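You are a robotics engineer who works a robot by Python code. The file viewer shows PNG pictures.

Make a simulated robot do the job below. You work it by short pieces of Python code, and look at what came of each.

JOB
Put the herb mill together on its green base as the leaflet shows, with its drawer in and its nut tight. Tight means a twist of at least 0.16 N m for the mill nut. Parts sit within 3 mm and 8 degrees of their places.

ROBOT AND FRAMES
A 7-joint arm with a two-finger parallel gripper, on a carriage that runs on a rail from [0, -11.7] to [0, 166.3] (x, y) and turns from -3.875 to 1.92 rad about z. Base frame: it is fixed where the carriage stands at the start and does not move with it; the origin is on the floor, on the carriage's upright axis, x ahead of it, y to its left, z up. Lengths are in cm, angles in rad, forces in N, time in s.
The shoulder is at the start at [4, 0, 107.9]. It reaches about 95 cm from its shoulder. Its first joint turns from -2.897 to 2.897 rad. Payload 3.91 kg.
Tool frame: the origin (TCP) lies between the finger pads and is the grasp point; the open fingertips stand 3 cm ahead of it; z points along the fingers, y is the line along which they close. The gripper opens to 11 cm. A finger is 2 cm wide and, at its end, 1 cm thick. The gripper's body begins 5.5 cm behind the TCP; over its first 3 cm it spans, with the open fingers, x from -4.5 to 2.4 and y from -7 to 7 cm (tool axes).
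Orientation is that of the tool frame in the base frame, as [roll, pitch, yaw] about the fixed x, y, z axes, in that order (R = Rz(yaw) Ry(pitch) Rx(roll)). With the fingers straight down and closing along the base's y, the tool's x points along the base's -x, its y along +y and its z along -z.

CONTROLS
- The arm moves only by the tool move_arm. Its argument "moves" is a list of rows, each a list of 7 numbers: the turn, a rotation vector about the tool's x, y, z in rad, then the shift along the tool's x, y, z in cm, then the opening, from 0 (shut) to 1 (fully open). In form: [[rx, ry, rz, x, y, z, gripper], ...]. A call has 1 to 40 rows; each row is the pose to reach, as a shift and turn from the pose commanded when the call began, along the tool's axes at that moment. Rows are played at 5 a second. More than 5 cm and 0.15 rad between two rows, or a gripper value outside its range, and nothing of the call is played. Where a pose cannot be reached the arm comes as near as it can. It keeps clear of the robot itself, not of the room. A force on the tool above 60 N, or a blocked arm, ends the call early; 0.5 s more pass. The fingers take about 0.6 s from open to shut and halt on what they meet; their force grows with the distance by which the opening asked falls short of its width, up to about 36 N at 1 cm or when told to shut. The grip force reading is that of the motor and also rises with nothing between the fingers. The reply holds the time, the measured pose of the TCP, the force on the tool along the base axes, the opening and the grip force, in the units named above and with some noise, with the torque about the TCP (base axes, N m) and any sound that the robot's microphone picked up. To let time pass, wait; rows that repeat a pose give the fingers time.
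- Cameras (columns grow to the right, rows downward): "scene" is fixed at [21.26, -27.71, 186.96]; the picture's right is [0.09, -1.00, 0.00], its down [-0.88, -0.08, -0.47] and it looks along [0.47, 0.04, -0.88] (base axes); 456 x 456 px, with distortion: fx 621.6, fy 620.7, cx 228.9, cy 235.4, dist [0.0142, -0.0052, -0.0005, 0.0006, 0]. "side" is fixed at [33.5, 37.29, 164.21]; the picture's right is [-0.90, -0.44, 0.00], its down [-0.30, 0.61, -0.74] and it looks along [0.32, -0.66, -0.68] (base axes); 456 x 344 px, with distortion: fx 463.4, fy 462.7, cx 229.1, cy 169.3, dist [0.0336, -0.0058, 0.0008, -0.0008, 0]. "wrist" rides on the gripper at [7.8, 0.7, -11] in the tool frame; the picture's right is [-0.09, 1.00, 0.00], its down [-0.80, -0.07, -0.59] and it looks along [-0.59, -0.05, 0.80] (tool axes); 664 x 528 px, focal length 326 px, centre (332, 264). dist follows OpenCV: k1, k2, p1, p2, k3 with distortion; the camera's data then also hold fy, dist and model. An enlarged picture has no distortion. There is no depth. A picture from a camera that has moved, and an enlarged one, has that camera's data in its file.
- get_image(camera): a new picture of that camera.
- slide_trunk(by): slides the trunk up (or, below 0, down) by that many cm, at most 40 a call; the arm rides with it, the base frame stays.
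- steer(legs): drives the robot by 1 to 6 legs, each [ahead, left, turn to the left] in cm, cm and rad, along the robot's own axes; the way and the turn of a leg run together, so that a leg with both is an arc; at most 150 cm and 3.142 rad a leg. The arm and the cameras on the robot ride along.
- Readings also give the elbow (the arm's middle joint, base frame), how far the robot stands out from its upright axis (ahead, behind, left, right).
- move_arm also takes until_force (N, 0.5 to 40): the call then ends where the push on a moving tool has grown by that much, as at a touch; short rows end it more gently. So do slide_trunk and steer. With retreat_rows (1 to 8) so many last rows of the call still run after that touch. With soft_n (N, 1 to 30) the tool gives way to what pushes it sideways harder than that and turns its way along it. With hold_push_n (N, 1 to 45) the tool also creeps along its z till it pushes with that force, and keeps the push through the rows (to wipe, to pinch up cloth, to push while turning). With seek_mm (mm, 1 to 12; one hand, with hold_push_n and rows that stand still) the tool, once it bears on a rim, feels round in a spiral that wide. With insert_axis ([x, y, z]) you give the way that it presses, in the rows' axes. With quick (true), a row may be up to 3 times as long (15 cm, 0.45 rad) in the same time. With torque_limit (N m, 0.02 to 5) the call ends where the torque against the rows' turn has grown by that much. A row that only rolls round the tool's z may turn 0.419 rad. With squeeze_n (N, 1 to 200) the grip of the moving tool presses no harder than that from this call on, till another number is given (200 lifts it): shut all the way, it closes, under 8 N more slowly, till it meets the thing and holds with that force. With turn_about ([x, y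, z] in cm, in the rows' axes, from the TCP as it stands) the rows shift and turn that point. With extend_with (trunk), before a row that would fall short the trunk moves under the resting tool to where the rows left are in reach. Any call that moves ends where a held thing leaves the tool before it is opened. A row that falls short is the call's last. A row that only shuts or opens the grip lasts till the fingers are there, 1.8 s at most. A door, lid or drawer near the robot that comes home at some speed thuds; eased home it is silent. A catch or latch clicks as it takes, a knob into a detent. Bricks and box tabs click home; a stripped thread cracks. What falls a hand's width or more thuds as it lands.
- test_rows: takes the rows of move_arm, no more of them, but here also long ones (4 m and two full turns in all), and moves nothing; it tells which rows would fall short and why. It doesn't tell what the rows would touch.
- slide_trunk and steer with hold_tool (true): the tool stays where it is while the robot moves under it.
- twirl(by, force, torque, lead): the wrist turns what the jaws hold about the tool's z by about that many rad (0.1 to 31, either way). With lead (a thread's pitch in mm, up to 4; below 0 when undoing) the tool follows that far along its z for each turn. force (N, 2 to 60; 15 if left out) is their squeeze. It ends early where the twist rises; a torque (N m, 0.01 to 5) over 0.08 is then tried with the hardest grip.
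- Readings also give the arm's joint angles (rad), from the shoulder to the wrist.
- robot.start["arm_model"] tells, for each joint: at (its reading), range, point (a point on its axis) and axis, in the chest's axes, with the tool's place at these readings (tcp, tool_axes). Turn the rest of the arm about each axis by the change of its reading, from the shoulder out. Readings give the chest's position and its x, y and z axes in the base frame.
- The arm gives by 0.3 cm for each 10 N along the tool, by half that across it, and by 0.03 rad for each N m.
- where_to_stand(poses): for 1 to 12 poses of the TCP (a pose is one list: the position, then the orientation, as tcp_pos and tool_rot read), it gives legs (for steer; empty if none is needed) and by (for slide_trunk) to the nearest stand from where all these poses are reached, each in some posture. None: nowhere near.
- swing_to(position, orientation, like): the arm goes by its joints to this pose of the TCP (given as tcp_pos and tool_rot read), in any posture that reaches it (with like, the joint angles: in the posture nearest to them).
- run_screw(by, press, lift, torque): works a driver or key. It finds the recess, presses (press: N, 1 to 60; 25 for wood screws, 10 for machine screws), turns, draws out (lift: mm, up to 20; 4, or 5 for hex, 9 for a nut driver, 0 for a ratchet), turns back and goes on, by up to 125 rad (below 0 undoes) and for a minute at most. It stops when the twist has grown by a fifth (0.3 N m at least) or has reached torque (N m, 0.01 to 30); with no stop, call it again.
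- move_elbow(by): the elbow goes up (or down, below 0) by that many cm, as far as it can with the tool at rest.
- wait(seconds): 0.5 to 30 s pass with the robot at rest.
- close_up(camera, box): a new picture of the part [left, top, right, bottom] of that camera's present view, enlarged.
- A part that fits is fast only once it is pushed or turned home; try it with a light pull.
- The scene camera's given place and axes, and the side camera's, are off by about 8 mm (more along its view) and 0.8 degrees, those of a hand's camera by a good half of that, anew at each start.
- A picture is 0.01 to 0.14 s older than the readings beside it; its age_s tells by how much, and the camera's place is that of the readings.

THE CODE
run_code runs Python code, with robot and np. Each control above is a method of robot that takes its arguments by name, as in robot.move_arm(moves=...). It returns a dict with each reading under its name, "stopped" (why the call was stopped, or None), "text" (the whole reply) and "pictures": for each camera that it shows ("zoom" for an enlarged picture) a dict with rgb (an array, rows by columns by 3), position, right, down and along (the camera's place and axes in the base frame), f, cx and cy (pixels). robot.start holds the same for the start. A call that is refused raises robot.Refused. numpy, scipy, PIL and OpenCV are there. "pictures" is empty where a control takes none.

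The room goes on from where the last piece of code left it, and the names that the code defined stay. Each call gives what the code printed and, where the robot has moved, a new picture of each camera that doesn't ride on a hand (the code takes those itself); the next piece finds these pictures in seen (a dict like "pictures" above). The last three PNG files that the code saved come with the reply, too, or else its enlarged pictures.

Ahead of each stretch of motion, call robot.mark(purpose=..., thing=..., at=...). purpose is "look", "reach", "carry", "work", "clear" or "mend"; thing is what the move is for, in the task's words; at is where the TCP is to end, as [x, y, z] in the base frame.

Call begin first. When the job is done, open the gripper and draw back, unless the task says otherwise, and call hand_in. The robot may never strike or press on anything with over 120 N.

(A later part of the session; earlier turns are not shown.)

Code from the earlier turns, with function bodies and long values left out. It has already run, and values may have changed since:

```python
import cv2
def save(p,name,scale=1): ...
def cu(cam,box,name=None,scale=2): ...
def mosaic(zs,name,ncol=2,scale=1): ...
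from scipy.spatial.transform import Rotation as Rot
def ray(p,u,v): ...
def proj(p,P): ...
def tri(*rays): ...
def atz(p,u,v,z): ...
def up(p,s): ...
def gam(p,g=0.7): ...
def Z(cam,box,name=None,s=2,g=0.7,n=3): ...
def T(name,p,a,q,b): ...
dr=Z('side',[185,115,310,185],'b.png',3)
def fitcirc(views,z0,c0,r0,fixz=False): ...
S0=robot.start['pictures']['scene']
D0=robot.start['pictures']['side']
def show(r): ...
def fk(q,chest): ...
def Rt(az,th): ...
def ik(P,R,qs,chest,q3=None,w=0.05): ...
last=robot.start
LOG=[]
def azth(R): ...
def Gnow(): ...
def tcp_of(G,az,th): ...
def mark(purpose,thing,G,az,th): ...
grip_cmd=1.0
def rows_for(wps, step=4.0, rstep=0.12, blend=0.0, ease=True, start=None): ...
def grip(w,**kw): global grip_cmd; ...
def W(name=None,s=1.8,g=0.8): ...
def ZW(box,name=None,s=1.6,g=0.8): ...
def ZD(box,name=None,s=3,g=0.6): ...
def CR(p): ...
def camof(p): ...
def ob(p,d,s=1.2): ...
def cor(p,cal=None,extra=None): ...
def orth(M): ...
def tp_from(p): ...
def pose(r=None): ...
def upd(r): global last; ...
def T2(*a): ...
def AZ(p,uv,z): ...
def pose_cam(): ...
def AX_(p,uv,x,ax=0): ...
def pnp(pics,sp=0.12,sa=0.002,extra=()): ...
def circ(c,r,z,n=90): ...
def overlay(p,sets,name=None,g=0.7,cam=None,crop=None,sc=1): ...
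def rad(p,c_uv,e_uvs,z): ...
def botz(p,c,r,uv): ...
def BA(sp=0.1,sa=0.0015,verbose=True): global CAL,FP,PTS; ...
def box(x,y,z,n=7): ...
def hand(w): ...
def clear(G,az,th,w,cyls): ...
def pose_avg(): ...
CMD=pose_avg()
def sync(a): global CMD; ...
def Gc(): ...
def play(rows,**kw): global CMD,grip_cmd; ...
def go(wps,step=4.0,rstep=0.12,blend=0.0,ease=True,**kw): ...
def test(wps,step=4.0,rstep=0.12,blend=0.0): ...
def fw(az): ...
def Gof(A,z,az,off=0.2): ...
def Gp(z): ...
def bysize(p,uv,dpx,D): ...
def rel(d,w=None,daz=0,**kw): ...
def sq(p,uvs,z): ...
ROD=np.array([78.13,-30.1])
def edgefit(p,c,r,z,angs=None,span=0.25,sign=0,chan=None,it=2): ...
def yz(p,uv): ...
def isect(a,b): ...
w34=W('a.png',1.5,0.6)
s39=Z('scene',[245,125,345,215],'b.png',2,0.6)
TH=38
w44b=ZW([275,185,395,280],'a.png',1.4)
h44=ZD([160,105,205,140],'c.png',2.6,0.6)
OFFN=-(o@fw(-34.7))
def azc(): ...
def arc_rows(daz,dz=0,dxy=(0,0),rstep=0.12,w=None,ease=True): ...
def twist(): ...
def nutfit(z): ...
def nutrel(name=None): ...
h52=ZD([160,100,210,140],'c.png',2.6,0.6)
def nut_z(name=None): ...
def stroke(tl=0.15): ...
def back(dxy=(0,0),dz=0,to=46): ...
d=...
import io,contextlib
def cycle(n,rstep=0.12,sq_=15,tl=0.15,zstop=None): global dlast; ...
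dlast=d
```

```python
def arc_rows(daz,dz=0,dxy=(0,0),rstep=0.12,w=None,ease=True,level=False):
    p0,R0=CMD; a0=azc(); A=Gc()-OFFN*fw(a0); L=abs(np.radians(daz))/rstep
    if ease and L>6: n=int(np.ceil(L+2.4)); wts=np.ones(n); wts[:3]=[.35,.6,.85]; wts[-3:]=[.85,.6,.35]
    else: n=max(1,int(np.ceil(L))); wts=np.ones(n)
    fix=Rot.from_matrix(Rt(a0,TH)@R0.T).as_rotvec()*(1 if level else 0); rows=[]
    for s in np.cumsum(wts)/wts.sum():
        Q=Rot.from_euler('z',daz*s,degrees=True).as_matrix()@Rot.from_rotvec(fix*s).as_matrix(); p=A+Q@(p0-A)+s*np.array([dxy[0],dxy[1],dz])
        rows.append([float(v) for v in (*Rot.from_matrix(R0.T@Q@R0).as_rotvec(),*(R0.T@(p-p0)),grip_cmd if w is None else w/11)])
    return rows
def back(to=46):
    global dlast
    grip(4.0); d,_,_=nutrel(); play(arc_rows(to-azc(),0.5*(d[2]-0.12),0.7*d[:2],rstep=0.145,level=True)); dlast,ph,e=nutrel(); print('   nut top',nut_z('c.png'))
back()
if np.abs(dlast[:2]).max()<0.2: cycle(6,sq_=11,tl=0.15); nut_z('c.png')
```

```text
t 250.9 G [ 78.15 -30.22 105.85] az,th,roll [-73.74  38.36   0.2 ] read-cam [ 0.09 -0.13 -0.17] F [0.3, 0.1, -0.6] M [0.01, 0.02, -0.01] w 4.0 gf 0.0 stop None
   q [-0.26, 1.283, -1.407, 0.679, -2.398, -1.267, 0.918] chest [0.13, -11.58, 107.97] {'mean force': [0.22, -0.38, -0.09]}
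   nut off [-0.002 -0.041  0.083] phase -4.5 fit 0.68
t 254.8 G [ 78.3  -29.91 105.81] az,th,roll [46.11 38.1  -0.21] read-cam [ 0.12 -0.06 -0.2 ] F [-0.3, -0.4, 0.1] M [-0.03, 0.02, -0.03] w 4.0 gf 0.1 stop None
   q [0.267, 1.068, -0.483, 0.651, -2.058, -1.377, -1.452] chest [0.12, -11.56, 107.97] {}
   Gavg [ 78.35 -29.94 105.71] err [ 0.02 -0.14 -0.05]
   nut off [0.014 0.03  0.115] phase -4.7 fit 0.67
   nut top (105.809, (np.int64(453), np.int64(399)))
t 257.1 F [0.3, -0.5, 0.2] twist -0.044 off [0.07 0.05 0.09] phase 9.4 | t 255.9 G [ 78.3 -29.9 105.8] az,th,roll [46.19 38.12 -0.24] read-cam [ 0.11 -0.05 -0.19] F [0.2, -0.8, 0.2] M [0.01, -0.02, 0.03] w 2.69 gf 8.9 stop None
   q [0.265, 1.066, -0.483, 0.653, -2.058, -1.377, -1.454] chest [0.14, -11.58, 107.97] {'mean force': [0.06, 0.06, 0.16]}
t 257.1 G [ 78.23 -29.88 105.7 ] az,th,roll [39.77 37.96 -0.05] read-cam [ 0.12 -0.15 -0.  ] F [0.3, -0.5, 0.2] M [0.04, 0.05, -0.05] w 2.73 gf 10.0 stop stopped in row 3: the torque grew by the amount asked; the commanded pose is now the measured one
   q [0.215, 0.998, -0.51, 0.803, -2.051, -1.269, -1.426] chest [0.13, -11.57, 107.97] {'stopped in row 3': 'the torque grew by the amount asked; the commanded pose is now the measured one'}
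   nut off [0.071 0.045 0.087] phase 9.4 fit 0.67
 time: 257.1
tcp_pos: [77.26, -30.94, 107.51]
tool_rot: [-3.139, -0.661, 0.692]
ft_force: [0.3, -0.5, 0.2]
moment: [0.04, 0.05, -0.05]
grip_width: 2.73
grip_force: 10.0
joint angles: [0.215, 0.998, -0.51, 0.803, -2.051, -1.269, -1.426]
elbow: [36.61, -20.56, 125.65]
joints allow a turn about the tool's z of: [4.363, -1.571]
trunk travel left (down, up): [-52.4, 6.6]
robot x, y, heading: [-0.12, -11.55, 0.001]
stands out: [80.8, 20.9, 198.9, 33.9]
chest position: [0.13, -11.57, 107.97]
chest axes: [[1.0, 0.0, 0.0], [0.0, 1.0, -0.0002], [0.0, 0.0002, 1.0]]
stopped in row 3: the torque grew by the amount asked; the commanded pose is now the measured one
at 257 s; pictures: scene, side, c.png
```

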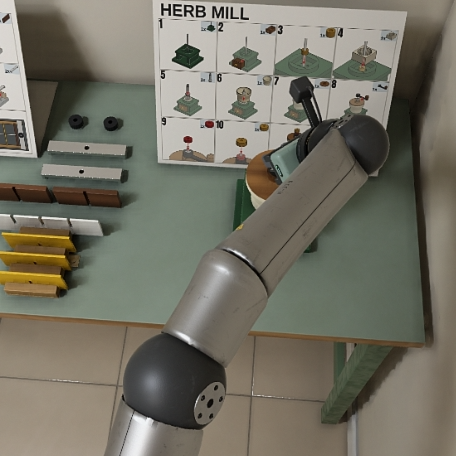

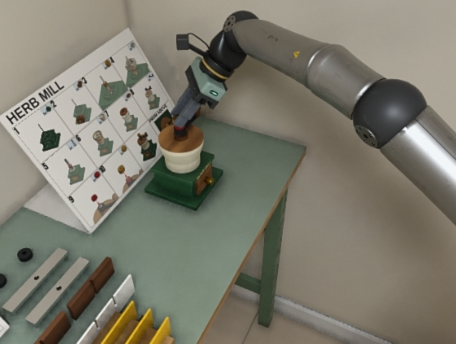

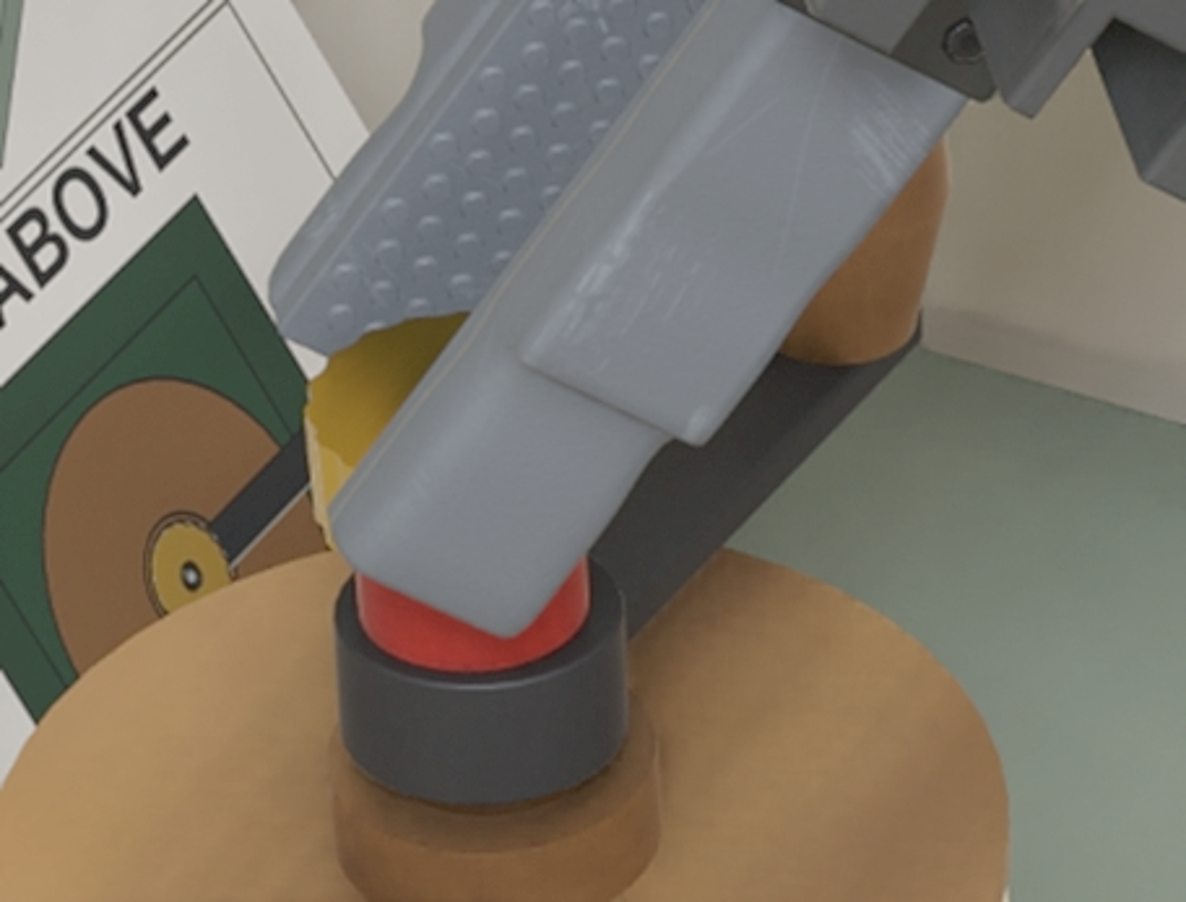

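```python
mark('work','mill nut',Gof(ROD,Gc()[2],30,OFFN),30,TH)
grip(0,squeeze_n=28); print('twist',twist()); nutrel()
for k in range(2):
    r=play(arc_rows(-2.0,0,rstep=0.012),torque_limit=0.33); tw=twist(); print('   twist',tw); d,ph,e=nutrel('a.png'); print('   nut angle',round(azth(pose()[1])[0]-ph,1))
    if r['stopped'] or tw>0.17: break
```

```text
t 257.8 G [ 78.23 -29.88 105.7 ] az,th,roll [39.75 37.98 -0.11] read-cam [ 0.11 -0.16 -0.  ] F [0.2, 0.8, -0.1] M [0.03, -0.03, 0.0] w 2.7 gf 24.0 stop None
   q [0.215, 0.998, -0.51, 0.803, -2.051, -1.269, -1.426] chest [0.13, -11.58, 107.97] {'mean force': [0.26, 0.57, 0.17]}
twist -0.003
   nut off [0.072 0.042 0.096] phase 9.5 fit 0.73
t 258.6 G [ 78.23 -29.88 105.7 ] az,th,roll [38.35 38.   -0.1 ] read-cam [ 0.13 -0.15 -0.  ] F [0.4, 0.8, 1.3] M [0.06, -0.01, 0.17] w 2.7 gf 23.3 stop None
   q [0.204, 0.988, -0.515, 0.827, -2.049, -1.248, -1.417] chest [0.12, -11.57, 107.97] {}
   Gavg [ 78.29 -29.96 105.7 ] err [0. 0. 0.]
   twist 0.166
   nut off [0.074 0.04  0.092] phase 9.5 fit 0.71
   nut angle 28.9
t 259.4 G [ 78.48 -29.89 105.78] az,th,roll [36.43 38.13 -0.07] read-cam [-0.12 -0.17 -0.08] F [1.4, 2.8, 3.2] M [0.05, -0.04, 0.24] w 2.7 gf 23.7 stop None
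   q [0.192, 0.972, -0.522, 0.862, -2.044, -1.22, -1.405] chest [0.12, -11.55, 107.97] {}
   Gavg [ 78.42 -29.97 105.73] err [0.12 0.01 0.04]
   twist 0.224
   nut off [0.075 0.038 0.101] phase 9.5 fit 0.72
   nut angle 27.0
at 259 s; pictures: scene, side, a.png
```

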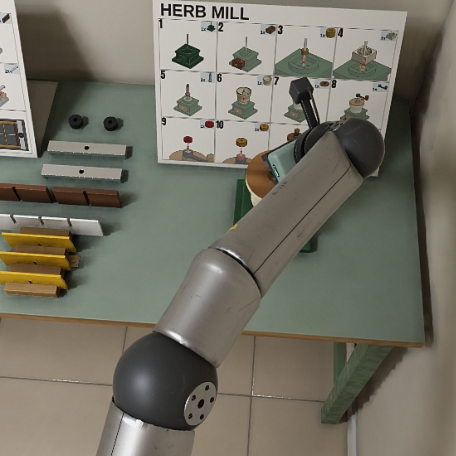

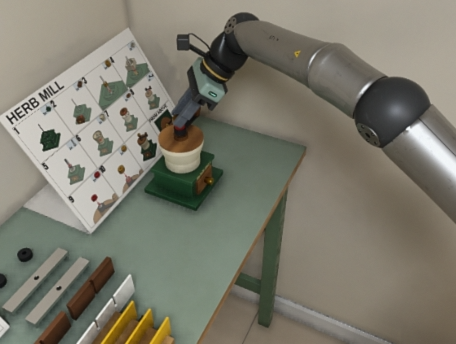

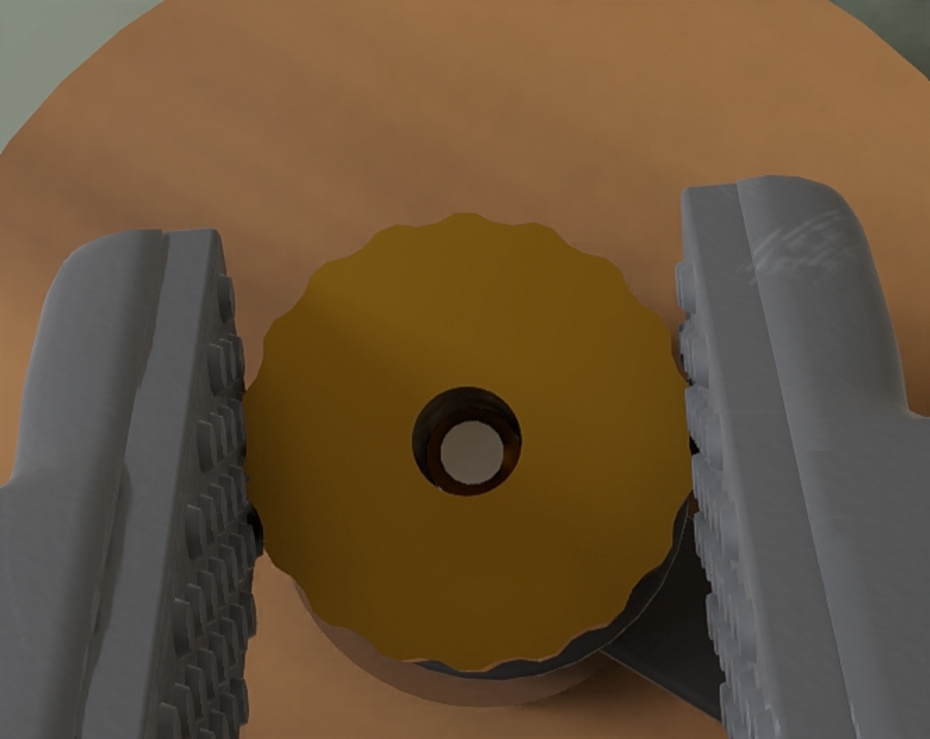

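```python
for k in range(2):
    F=np.array(last['ft_force'])
    r=play(arc_rows(-3.0,F[2]*0.008,F[:2]*0.008,rstep=0.015),torque_limit=0.16); tw=twist(); print('   twist',tw); d,ph,e=nutrel(); print('   nut angle',round(azth(pose()[1])[0]-ph,1))
    if r['stopped'] or tw>0.26: break
h55=ZD([140,100,230,177],'c.png',2.4,0.6)
```

```text
t 260.4 G [ 78.41 -30.05 105.79] az,th,roll [33.28 38.24 -0.07] read-cam [ 0.02 -0.02 -0.04] F [1.3, -1.1, 1.1] M [0.0, -0.11, 0.22] w 2.7 gf 23.6 stop None
   q [0.169, 0.948, -0.534, 0.916, -2.039, -1.171, -1.379] chest [0.13, -11.58, 107.97] {}
   Gavg [ 78.42 -30.06 105.77] err [ 0.1  -0.09  0.05]
   twist 0.238
   nut off [0.079 0.034 0.096] phase 9.0 fit 0.65
   nut angle 24.2
t 261.5 G [ 78.4  -30.   105.73] az,th,roll [30.47 38.21 -0.04] read-cam [ 0.03 -0.08  0.02] F [0.4, 1.0, -0.2] M [0.0, -0.03, 0.27] w 2.7 gf 23.6 stop None
   q [0.148, 0.93, -0.546, 0.958, -2.033, -1.131, -1.354] chest [0.14, -11.58, 107.97] {}
   Gavg [ 78.42 -30.04 105.74] err [ 0.08 -0.05  0.01]
   twist 0.263
   nut off [0.081 0.031 0.084] phase 8.9 fit 0.71
   nut angle 21.6
at 262 s; pictures: scene, side, c.png
```

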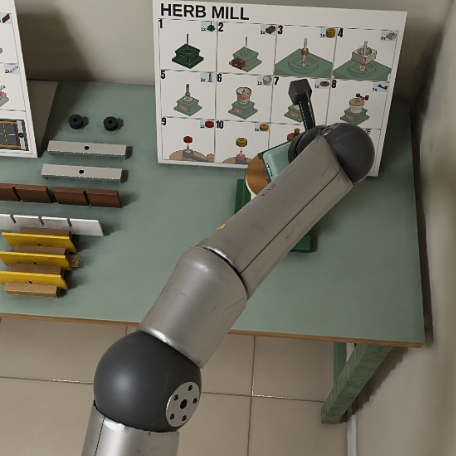

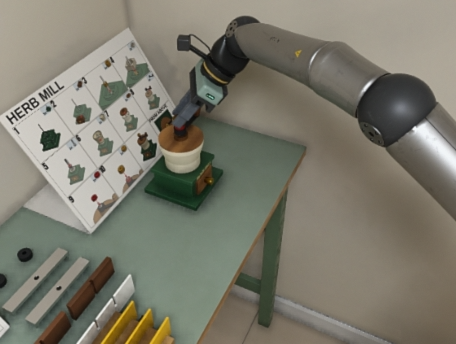

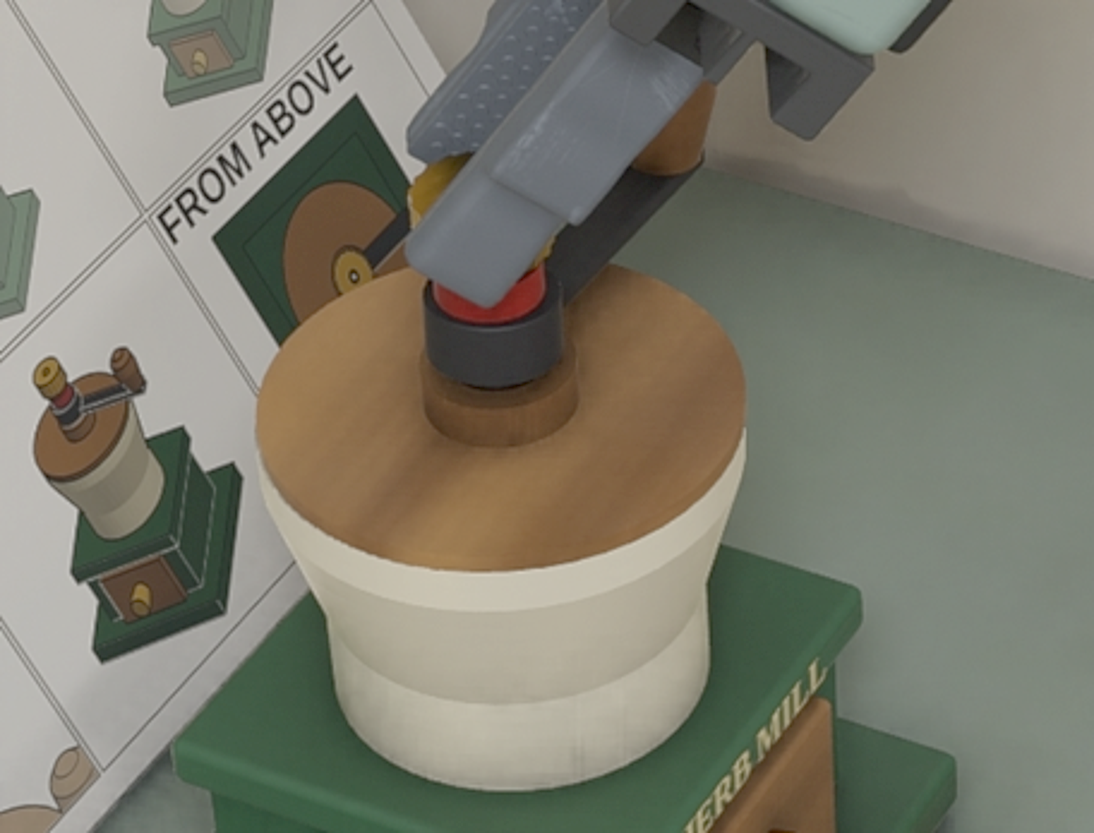

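```python
G0=Gc(); Ge=np.array([58,-41,114])
mark('clear','mill nut',Ge,0,TH)
grip(4.6)
go([(G0+[-1.5,-0.8,4.5],CMD[1],6),(Ge,Rt(0,TH),11)],step=3.4,blend=0.4)
print(last['stands out'])
hf=ZD([135,95,235,215],'a.png',3,0.6); sf=Z('scene',[222,140,342,260],'b.png',2.4,0.6); hn=ZD([160,100,210,140],'c.png',2.6,0.6)
```

```text
t 262.5 G [ 78.4  -30.02 105.73] az,th,roll [29.9  38.21 -0.04] read-cam [ 0.03 -0.08  0.02] F [-0.1, -0.2, 0.2] M [0.0, 0.0, 0.04] w 4.6 gf 0.1 stop None
   q [0.145, 0.927, -0.548, 0.965, -2.033, -1.122, -1.349] chest [0.13, -11.58, 107.97] {'mean force': [0.27, -0.03, 0.16]}
t 264.8 G [ 58.15 -41.23 114.04] az,th,roll [ 0.05 37.92 -0.19] read-cam [ 0.03  0.03 -0.09] F [-0.4, -0.3, 0.1] M [0.01, 0.01, 0.0] w 11.0 gf 0.0 stop None
   q [0.028, 0.412, -0.796, 1.662, -2.15, -0.876, -1.255] chest [0.15, -11.59, 107.97] {}
   Gavg [ 58.17 -41.21 113.99] err [ 0.17 -0.21 -0.01]
[59.5, 20.9, 198.9, 36.6]
at 265 s; pictures: scene, side, a.png, b.png, c.png
```

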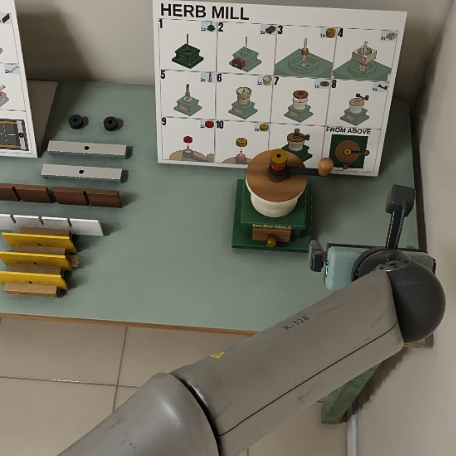

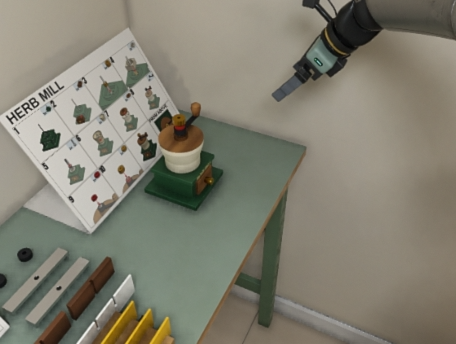

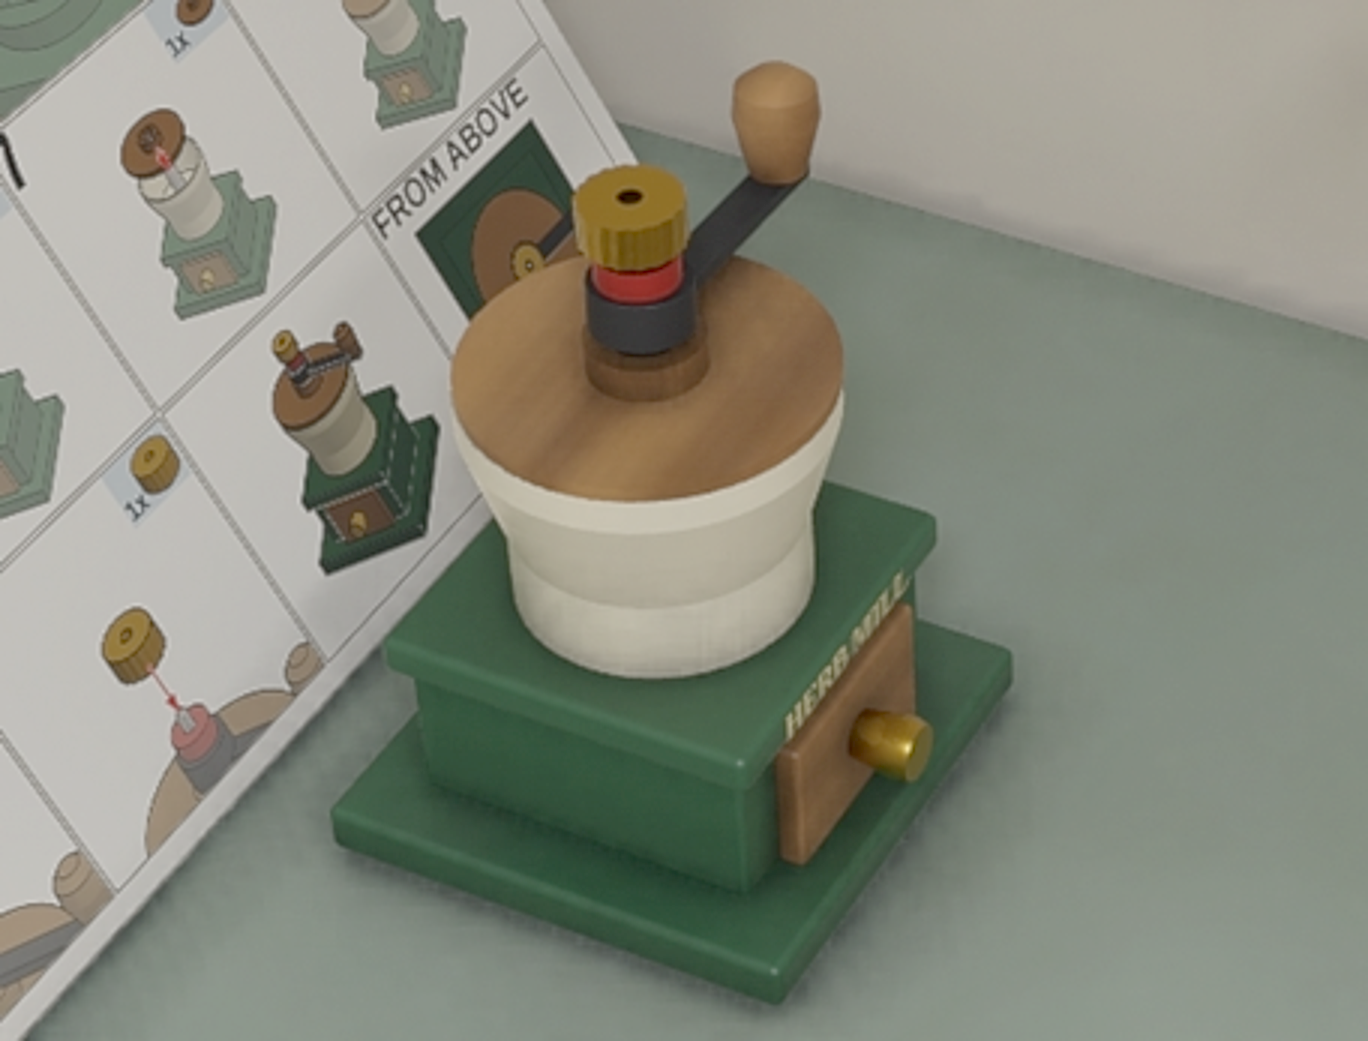

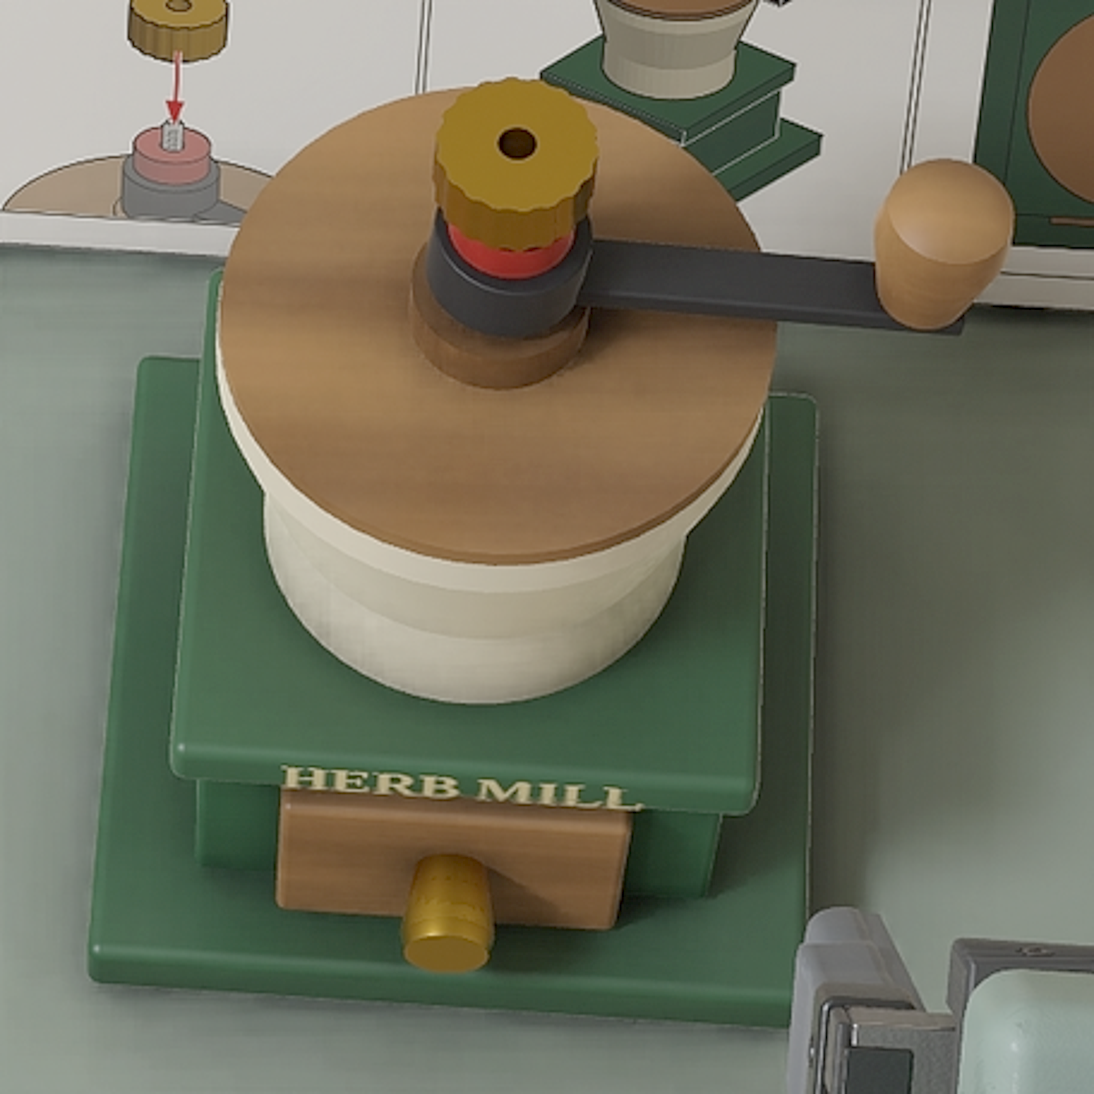

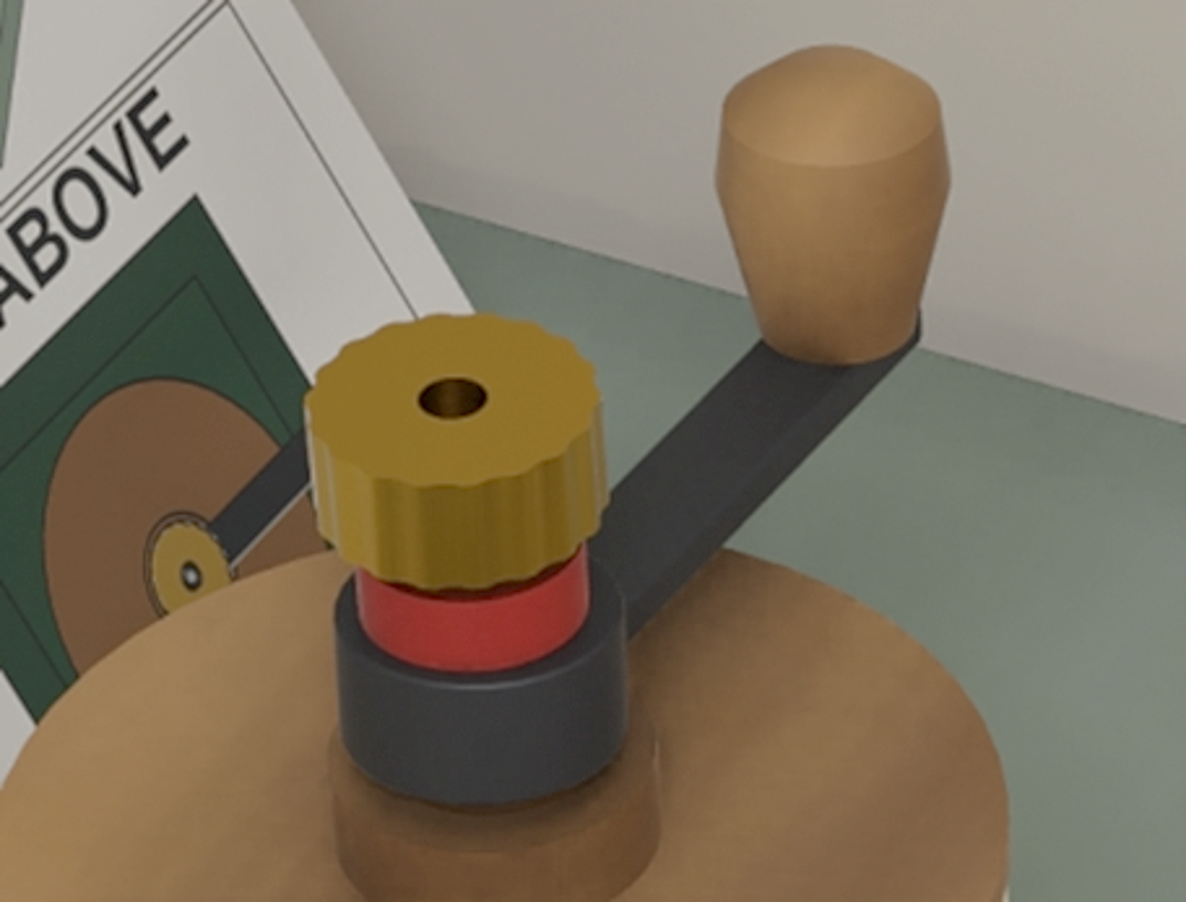

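```python
nt=T2(sf,(517,143),hn,(453,398.5))[0]; wt=AX_(h44,(516,482),-30.1,1)
print('nut top',nt,'over washer',nt[2]-wt[2],'nut height on the table',T2(w34,(698,328.5),dr,(866,463))[0][2]-86.0,bysize(w44b,(472,482.5),404,2.8)[2]-86.0)
k=T2(sf,(949,205),hn,(832,98))[0]; print('knob',k,np.degrees(np.arctan2(k[1]-nt[1],k[0]-nt[0])))
print('drawer front corners',T2(sf,(282,811),hf,(798,758)),T2(sf,(629,829),hf,(913,612)))
now=[robot.get_image(camera=c)['pictures'][c] for c in('scene','side')]
mosaic([S0,now[0],D0,now[1]],'a.png',2,1.3)
save(gam(s39,0.7)[60:200,400:600],'b.png',4)
print([L['text'] for L in LOG if 'sound' in L['text'] or 'heard' in L['text']])
```

```text
nut top [ 78.096 -30.078 105.815] over washer 1.6132912941633037 nut height on the table 1.5960000000000036 1.497233096421681
knob [ 78.256 -37.637 104.496] -88.78741156263945
drawer front corners (array([ 72.37 , -26.739,  91.875]), array([0.01, 0.01])) (array([ 72.487, -33.296,  91.663]), array([0.09, 0.09]))
[]
at 265 s; pictures: a.png, b.png
```

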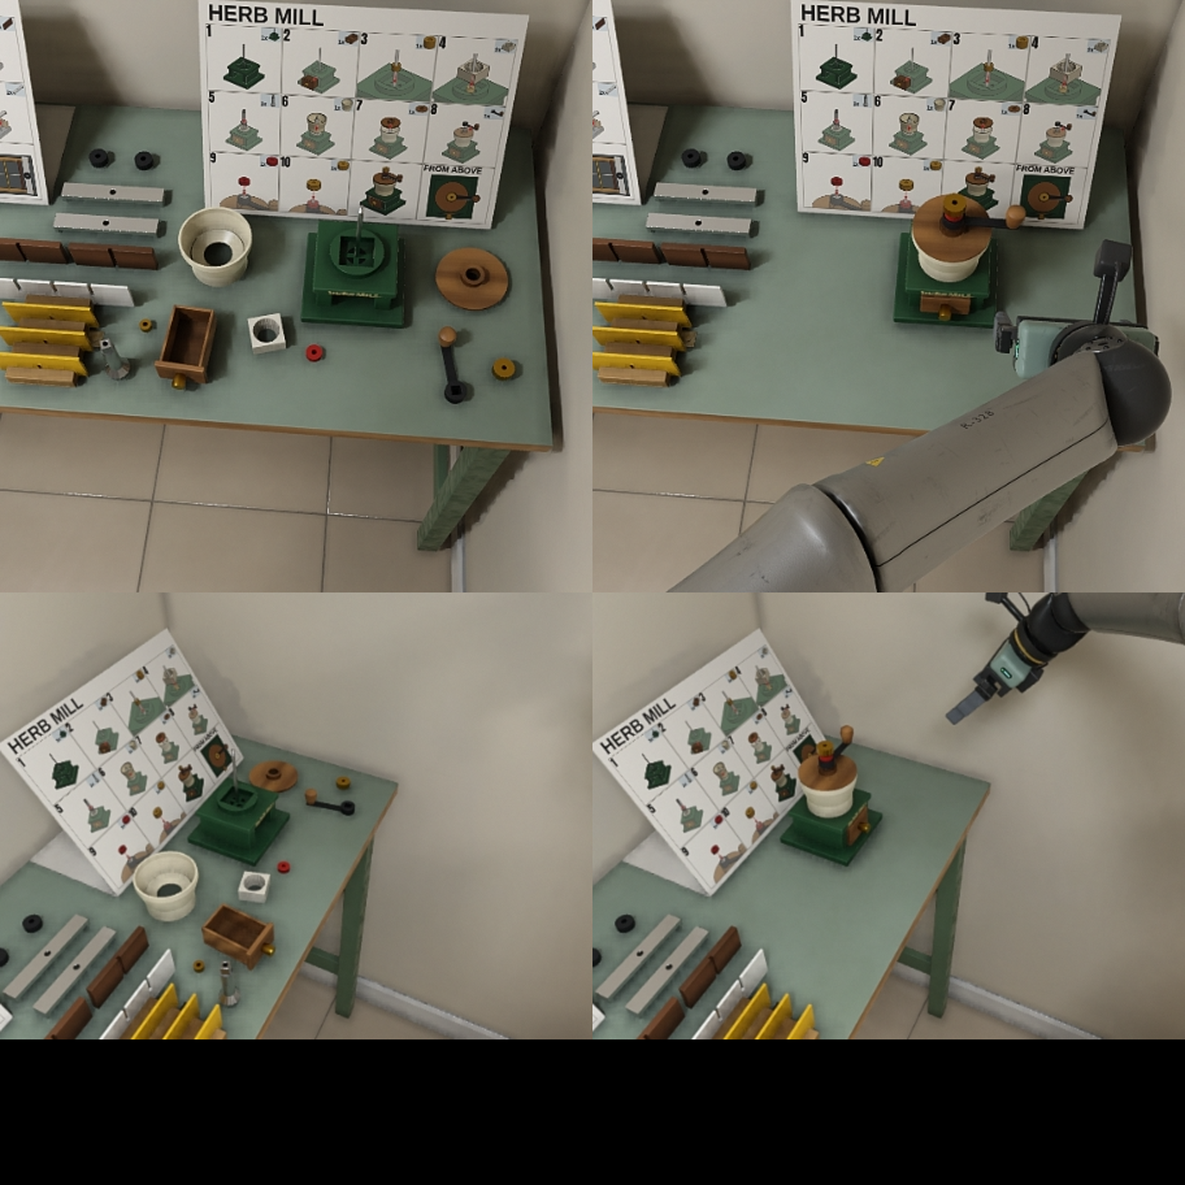

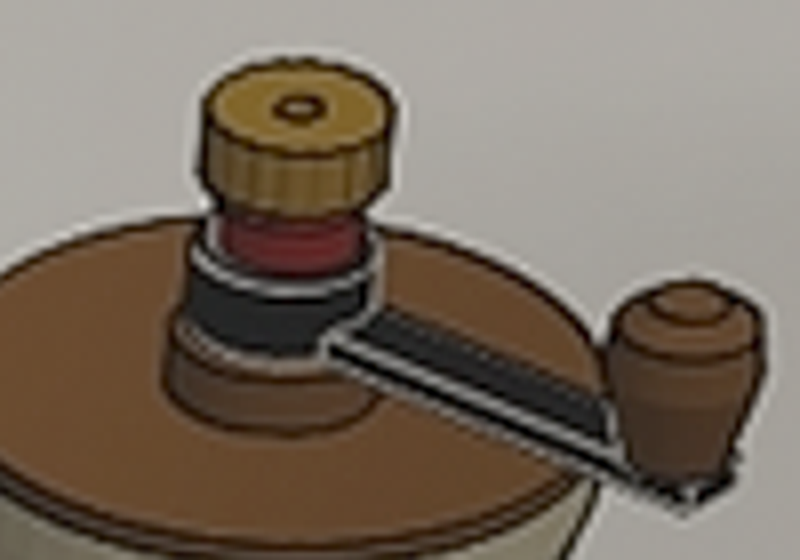

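Request:
hand_in()

```text
Handed in.
```

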